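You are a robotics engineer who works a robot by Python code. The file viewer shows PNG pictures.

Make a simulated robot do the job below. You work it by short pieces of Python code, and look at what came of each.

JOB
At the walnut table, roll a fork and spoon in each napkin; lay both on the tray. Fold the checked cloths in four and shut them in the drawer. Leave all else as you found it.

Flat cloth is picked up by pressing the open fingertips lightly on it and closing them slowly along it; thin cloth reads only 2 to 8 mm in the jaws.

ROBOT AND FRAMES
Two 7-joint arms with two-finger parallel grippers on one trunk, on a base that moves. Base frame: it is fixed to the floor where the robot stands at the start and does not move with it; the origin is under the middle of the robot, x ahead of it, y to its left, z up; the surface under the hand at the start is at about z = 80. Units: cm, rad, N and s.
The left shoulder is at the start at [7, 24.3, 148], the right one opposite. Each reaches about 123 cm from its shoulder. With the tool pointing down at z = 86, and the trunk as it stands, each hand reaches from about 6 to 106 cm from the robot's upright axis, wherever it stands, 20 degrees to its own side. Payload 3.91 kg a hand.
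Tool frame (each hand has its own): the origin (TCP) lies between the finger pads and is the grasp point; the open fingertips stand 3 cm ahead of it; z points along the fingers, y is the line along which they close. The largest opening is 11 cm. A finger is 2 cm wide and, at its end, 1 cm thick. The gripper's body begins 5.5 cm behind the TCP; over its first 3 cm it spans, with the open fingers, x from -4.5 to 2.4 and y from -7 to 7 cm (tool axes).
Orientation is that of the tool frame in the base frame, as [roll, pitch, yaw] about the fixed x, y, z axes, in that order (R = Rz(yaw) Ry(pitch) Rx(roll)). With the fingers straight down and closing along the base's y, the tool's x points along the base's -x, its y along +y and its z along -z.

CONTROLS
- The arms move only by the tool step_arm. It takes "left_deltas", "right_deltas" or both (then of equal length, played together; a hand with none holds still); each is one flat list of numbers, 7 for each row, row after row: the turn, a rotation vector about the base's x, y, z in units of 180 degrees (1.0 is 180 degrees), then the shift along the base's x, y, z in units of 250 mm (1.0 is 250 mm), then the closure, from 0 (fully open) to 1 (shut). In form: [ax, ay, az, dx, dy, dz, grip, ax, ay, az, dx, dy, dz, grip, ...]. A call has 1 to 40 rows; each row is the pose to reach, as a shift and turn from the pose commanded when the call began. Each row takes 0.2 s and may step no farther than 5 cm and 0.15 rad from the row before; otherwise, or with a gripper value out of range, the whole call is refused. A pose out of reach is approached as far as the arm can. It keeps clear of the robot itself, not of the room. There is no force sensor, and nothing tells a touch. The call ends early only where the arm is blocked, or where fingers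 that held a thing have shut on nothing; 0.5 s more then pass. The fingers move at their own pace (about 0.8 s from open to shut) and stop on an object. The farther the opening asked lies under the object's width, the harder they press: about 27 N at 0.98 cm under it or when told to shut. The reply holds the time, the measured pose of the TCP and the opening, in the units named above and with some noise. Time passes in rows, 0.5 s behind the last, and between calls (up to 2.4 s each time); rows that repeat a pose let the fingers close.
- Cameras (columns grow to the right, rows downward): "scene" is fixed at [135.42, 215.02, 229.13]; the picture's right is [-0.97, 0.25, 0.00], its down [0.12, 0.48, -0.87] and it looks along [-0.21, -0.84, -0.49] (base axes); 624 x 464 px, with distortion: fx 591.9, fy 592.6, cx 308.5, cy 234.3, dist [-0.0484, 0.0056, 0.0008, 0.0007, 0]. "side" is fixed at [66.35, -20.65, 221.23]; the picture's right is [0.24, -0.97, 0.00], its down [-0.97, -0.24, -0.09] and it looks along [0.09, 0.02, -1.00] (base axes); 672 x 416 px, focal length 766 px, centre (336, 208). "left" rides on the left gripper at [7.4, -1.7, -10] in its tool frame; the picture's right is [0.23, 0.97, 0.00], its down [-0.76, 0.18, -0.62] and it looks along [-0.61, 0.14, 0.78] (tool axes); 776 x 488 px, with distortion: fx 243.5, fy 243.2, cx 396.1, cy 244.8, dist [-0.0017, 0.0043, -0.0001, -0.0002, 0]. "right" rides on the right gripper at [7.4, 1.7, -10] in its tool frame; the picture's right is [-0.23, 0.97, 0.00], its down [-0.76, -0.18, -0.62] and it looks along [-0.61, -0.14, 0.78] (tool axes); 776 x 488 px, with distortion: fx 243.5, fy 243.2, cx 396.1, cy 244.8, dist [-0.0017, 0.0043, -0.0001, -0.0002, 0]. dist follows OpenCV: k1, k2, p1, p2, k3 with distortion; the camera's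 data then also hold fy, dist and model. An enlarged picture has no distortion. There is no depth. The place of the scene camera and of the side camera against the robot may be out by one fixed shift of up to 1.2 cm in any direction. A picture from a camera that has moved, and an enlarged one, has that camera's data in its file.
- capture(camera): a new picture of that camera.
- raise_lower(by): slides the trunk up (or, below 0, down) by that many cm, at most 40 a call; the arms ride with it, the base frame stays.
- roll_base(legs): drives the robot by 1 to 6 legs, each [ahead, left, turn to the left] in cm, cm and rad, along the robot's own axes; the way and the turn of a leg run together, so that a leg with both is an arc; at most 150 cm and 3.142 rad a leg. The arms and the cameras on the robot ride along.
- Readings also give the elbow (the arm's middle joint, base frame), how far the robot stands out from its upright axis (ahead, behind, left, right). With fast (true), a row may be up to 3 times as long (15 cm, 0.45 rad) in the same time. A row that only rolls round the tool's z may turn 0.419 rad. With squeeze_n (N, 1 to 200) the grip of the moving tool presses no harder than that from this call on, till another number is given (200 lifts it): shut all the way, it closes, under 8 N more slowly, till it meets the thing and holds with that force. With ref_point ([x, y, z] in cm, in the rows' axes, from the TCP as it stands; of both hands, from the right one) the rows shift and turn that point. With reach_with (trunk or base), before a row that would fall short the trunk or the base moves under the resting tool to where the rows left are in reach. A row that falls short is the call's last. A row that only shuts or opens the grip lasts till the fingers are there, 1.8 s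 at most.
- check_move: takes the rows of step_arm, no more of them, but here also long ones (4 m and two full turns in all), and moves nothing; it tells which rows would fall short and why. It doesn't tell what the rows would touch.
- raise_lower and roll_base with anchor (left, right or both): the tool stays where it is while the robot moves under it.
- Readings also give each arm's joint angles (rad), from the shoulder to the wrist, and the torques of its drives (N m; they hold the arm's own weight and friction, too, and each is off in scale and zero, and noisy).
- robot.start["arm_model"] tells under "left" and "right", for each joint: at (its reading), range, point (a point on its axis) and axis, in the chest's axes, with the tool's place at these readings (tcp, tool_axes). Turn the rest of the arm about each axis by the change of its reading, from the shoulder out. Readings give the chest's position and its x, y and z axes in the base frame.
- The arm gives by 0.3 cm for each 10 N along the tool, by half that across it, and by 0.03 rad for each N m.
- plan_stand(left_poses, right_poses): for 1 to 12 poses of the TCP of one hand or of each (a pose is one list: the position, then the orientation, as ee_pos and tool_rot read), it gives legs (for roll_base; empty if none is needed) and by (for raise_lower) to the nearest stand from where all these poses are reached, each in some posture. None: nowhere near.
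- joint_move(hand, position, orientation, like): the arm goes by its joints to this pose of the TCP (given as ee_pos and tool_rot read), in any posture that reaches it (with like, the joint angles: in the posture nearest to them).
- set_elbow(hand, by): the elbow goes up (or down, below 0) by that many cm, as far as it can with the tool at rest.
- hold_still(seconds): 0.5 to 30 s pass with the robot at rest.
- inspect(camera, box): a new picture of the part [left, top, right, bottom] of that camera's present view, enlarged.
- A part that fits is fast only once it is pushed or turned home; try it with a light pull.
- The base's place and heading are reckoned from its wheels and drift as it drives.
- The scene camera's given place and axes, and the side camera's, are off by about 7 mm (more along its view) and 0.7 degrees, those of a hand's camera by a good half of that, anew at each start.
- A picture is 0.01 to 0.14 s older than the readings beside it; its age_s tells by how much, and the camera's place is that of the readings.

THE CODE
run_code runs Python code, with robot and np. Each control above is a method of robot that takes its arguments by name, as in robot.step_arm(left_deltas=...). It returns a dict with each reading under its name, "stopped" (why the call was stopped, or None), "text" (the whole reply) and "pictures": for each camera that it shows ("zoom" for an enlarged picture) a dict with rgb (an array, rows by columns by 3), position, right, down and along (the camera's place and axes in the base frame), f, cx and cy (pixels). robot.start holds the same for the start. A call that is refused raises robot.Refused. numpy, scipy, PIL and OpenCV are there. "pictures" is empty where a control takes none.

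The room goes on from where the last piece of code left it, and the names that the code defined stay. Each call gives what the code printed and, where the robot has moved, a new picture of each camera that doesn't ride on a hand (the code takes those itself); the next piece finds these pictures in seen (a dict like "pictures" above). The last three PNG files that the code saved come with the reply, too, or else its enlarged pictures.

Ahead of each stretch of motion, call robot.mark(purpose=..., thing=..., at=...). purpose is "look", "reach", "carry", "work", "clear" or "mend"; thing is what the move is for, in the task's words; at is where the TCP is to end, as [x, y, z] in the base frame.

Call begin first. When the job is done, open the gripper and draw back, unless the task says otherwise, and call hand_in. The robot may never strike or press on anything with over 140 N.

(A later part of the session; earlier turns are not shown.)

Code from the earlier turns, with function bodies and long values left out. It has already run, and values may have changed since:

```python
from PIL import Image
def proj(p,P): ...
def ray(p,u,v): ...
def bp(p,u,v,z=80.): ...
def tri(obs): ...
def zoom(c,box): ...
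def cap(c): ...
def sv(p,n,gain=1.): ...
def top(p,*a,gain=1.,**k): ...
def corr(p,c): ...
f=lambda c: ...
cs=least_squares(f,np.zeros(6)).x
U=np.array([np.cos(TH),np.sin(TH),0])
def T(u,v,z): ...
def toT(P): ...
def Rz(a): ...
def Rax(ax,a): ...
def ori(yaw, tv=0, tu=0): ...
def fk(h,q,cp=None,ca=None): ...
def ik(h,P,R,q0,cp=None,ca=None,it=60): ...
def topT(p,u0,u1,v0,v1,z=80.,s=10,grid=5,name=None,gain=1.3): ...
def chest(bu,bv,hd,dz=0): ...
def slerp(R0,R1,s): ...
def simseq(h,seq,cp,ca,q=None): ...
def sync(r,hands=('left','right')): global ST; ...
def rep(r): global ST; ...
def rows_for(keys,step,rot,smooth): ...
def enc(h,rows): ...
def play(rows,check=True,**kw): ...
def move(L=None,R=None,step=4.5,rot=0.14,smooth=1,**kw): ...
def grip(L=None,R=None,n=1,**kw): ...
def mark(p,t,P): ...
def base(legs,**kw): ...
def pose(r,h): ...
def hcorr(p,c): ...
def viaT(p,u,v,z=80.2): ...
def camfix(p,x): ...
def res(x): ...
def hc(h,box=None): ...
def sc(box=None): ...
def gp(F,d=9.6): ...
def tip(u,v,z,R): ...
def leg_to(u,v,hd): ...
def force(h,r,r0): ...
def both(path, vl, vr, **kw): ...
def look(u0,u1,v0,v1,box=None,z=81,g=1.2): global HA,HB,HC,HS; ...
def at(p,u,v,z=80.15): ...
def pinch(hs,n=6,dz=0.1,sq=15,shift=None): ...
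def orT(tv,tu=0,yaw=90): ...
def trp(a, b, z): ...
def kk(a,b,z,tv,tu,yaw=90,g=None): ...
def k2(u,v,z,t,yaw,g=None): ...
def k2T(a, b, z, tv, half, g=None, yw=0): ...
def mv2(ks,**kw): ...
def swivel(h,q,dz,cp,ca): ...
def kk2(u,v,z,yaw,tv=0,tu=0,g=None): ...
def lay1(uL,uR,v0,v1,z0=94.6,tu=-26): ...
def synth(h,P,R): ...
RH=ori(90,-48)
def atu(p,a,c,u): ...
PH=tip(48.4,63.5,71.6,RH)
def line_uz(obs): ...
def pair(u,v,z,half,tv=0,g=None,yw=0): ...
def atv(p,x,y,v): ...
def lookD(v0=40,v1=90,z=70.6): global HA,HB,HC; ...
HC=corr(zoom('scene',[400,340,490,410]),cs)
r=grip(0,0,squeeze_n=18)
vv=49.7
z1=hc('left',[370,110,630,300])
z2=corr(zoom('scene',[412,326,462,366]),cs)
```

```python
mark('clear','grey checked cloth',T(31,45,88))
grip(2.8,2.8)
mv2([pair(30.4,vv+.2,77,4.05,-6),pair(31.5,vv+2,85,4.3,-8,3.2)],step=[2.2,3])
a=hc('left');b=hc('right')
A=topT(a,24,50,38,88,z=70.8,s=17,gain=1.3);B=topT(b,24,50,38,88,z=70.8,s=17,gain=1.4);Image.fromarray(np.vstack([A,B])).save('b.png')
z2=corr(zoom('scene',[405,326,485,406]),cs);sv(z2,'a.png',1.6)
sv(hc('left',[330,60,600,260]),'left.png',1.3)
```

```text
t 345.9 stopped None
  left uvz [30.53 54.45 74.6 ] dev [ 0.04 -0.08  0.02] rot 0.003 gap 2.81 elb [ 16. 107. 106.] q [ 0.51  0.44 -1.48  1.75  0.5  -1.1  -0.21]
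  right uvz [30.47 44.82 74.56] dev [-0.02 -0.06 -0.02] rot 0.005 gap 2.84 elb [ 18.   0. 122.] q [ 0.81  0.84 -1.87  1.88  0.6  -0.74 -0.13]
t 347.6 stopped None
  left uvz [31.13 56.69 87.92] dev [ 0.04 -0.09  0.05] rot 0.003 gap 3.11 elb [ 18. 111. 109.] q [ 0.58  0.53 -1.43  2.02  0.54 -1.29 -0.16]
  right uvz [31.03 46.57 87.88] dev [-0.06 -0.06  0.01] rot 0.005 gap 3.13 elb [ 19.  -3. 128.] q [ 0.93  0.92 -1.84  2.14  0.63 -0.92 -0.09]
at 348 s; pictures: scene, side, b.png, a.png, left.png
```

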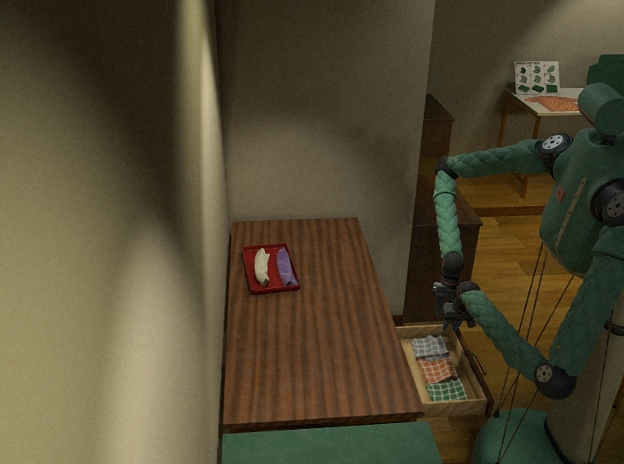

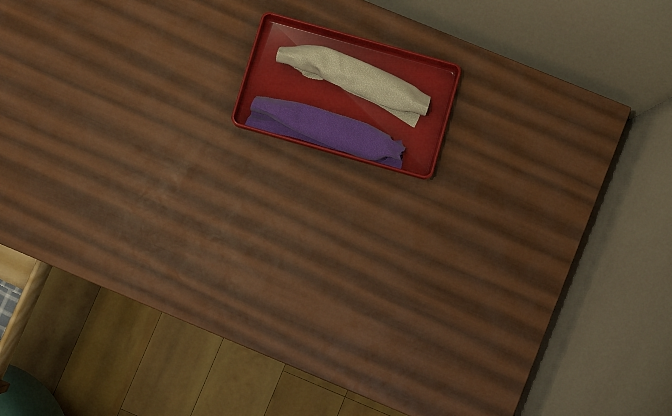

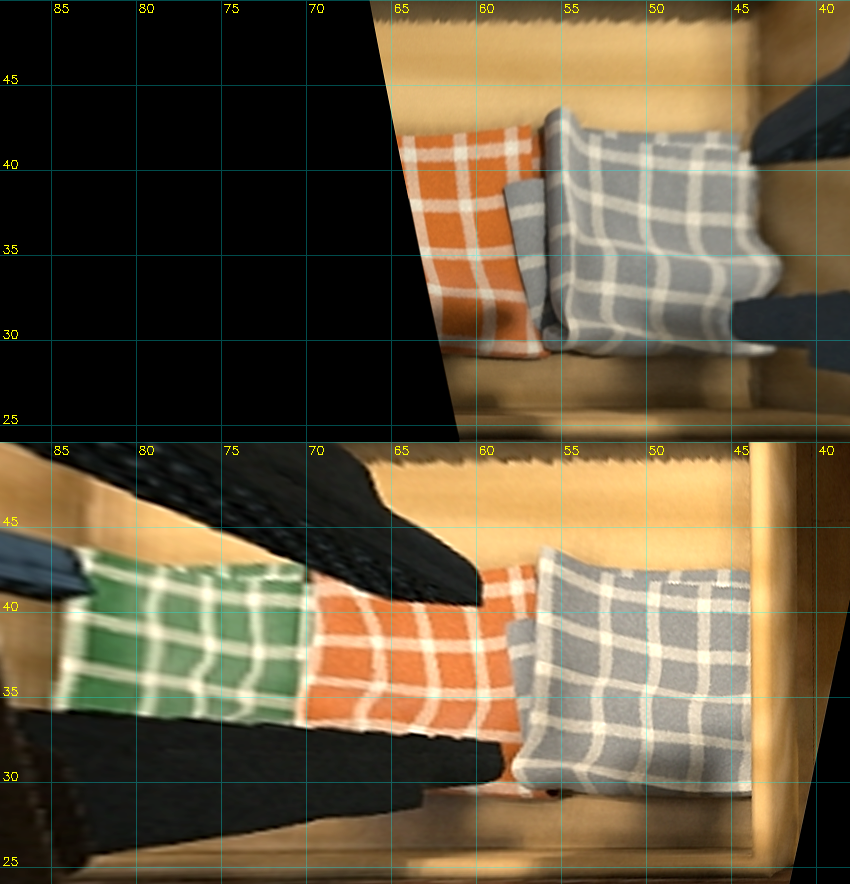

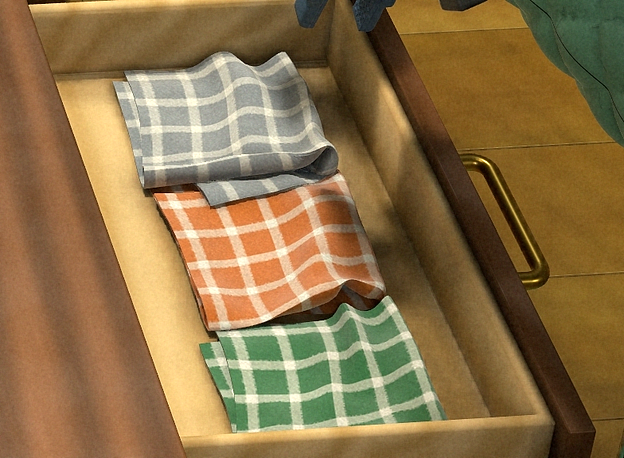

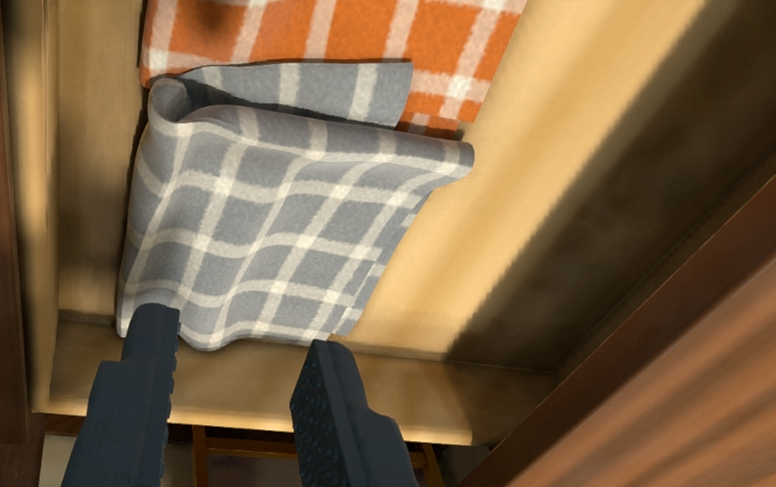

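```python
PO=PH-27.7*U
mark('reach','drawer handle',PO)
move(R=[(T(24,53,88),ori(90,-28,8),None),(T(16.5,62,81),ori(90,-44,2),3.0),(PO-3.5*RH[:,2],RH,3.0)],L=[(T(38,70,94),ori(-90,-8,-8),5),(T(45,82,98),ori(-90,-5),8),(T(48,87,100),ori(-90,0),11)],step=[3.5,3.5,2.5],rot=.12)
b=hc('right');sv(b,'right.png',1.6)
print(proj(b,T(19.7,57.9,72.5)),proj(b,T(19.7,69.1,72.5)))
z2=corr(zoom('scene',[405,326,505,416]),cs);sv(z2,'a.png',1.6)
```

```text
t 351.3 stopped None
  left uvz [48.01 86.96 99.97] dev [ 0.01 -0.04 -0.03] rot 0.002 gap 11.0 elb [ 19. 127. 126.] q [ 0.84  0.92 -1.27  1.98  1.05 -1.46 -0.55]
  right uvz [15.87 63.52 75.98] dev [-0.    0.02  0.03] rot 0.002 gap 3.13 elb [ 14.  18. 105.] q [ 0.5   0.45 -1.97  1.9  -0.5  -1.61  0.38]
[368.13667979 108.43791813] [407.92768492 256.89811564]
at 351 s; pictures: scene, side, right.png, a.png
```

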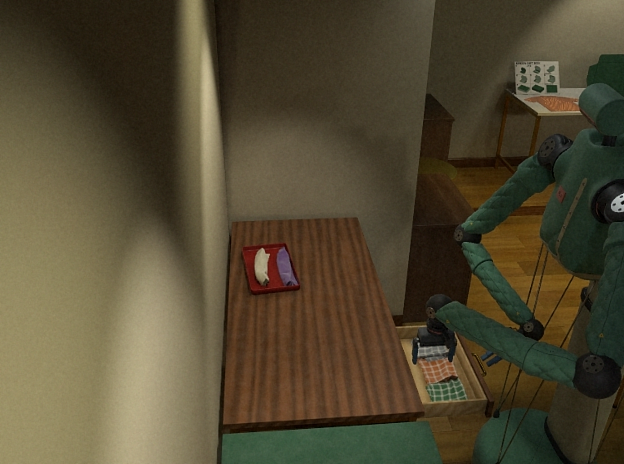

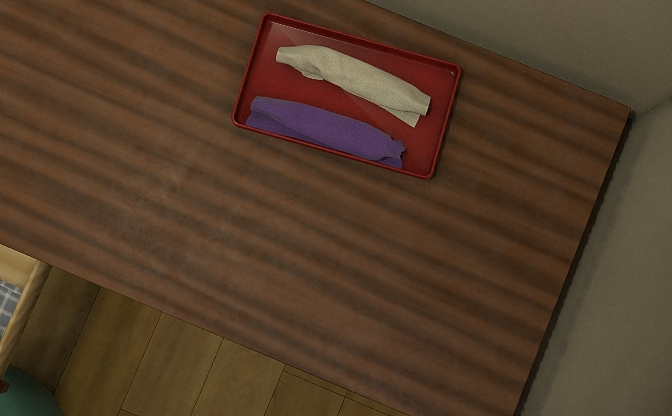

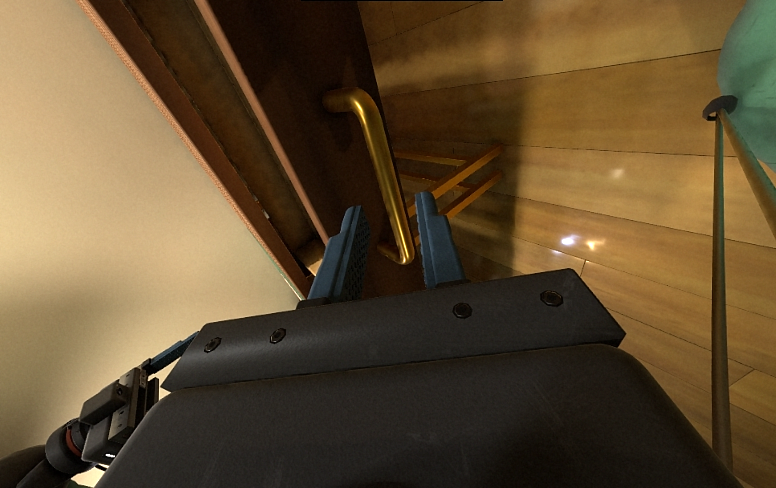

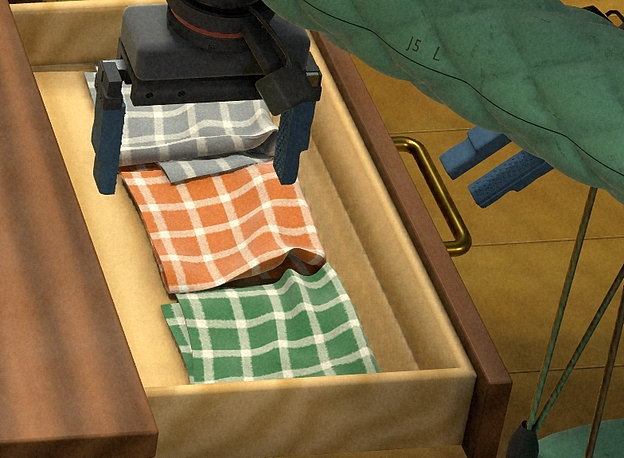

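```python
a=hc('left');topT(a,24,50,38,88,z=70.8,s=17,gain=1.3,name='a.png')
move(R=[(PO,RH,None)],step=1.4)
r=grip(R=0,squeeze_n=200)
assert r['right_finger_gap']>.5
mark('work','drawer: push shut',PH)
r=move(R=[(PO+1.5*U,None,None),(PH-3*U,None,None),(PH+.65*U,None,None)],step=[.8,2,.7])
print('closed TCP was 46.23; now',toT(r['right_ee_pos']))
b=hc('right',[200,0,480,300]);sv(b,'right.png',2.2)
```

```text
t 352.4 stopped None
  left uvz [ 48.    86.89 100.  ] dev [ 0.   -0.11  0.  ] rot 0.002 gap 11.0 elb [ 19. 127. 126.] q [ 0.84  0.92 -1.27  1.98  1.05 -1.47 -0.55]
  right uvz [18.49 63.49 73.67] dev [ 0.02 -0.01  0.06] rot 0.002 gap 3.13 elb [ 14.  18. 105.] q [ 0.5   0.44 -1.95  1.84 -0.48 -1.55  0.39]
t 352.9 stopped None
  left uvz [48.01 86.9  99.99] dev [ 0.01 -0.1  -0.01] rot 0.002 gap 11.0 elb [ 19. 127. 126.] q [ 0.84  0.92 -1.27  1.98  1.05 -1.47 -0.55]
  right uvz [18.48 63.47 73.69] dev [ 0.01 -0.03  0.08] rot 0.005 gap 1.19 elb [ 14.  18. 105.] q [ 0.5   0.44 -1.95  1.84 -0.48 -1.55  0.39]
t 357.3 stopped None
  left uvz [ 47.99  86.91 100.  ] dev [-0.01 -0.09  0.  ] rot 0.002 gap 11.0 elb [ 19. 127. 126.] q [ 0.84  0.92 -1.27  1.98  1.05 -1.47 -0.55]
  right uvz [46.24 63.63 73.69] dev [-0.58  0.13  0.08] rot 0.010 gap 1.19 elb [ 25.  20. 111.] q [ 0.74  0.4  -1.8   1.57 -0.21 -1.2   0.28]
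closed TCP was 46.23; now [46.23889015 63.62890489 73.69      ]
at 357 s; pictures: scene, side, a.png, right.png
```

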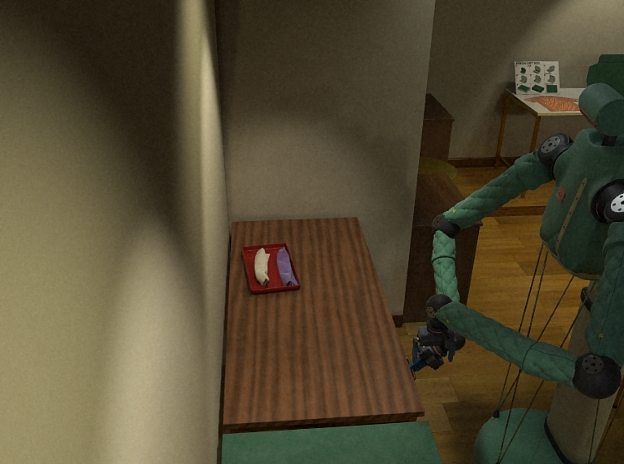

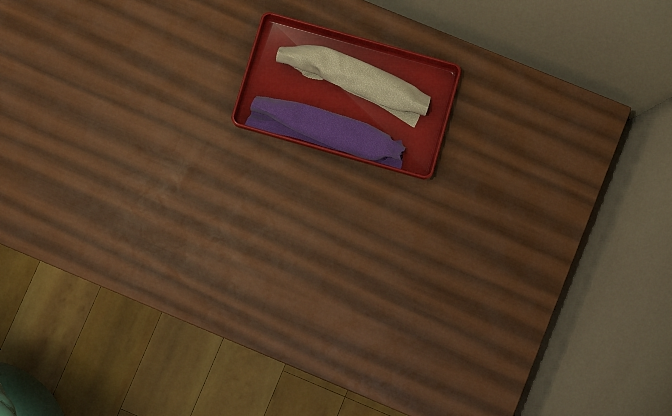

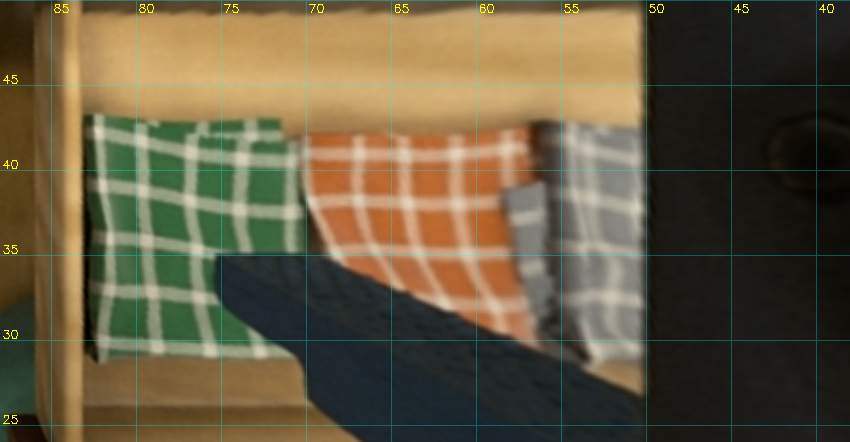

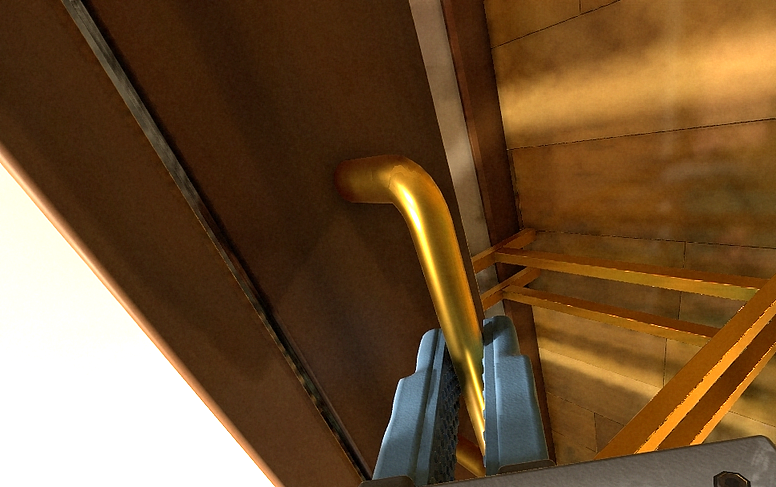

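```python
mark('clear','drawer handle',T(34,58,88))
move(R=[(PH+.1*U,None,3.0)],step=.3)
move(R=[(PH-4*RH[:,2],None,3.5),(T(34,58,88),ori(90,-30),11)],step=[2,3])
b=hc('right');sv(b,'right.png',1.6)
print('handle corners predicted',proj(b,T(47.6,57.7,72.5)),proj(b,T(47.6,69.2,72.5)))
zt=sc([220,0,480,190]);sv(zt,'a.png',1.4)
sv(zoom('scene',[200,200,500,464]),'b.png',1.4)
```

```text
t 358.2 stopped None
  left uvz [ 47.98  86.88 100.04] dev [-0.02 -0.12  0.04] rot 0.002 gap 11.0 elb [ 19. 127. 126.] q [ 0.84  0.92 -1.27  1.98  1.05 -1.47 -0.54]
  right uvz [46.25 63.46 73.61] dev [-0.02 -0.04  0.  ] rot 0.006 gap 2.99 elb [ 25.  20. 111.] q [ 0.74  0.4  -1.81  1.58 -0.21 -1.22  0.3 ]
t 360.5 stopped None
  left uvz [48.02 86.92 99.99] dev [ 0.02 -0.08 -0.01] rot 0.002 gap 11.0 elb [ 19. 127. 127.] q [ 0.85  0.92 -1.29  1.98  1.06 -1.46 -0.54]
  right uvz [33.98 58.   87.99] dev [-0.02  0.   -0.01] rot 0.006 gap 11.0 elb [ 24.   9. 117.] q [ 0.8   0.63 -1.77  2.09  0.15 -1.43  0.14]
handle corners predicted [361.23034003 143.61985341] [385.14409228 222.63434278]
at 361 s; pictures: scene, side, right.png, a.png, b.png
```

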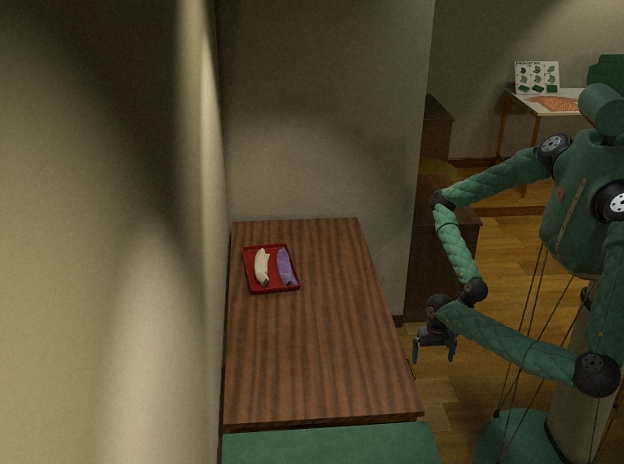

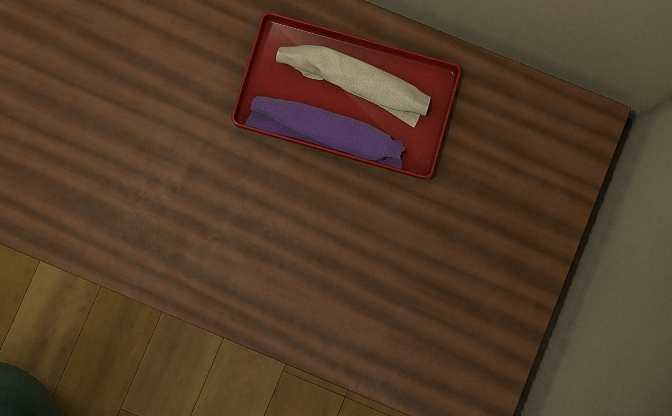

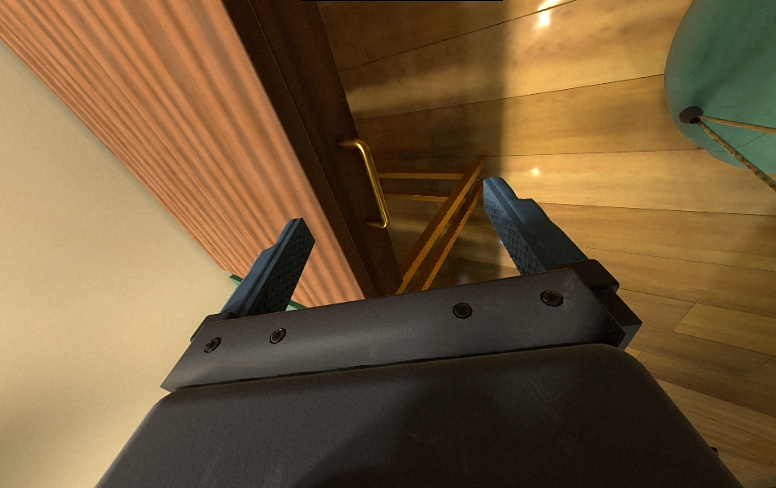

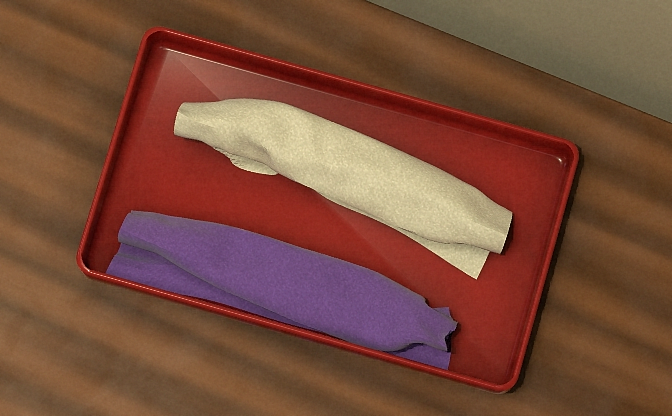

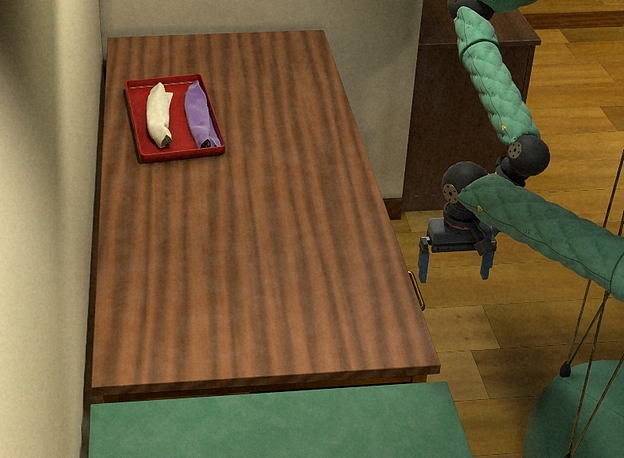

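Request:
hand_in()

```text
Handed in.
```

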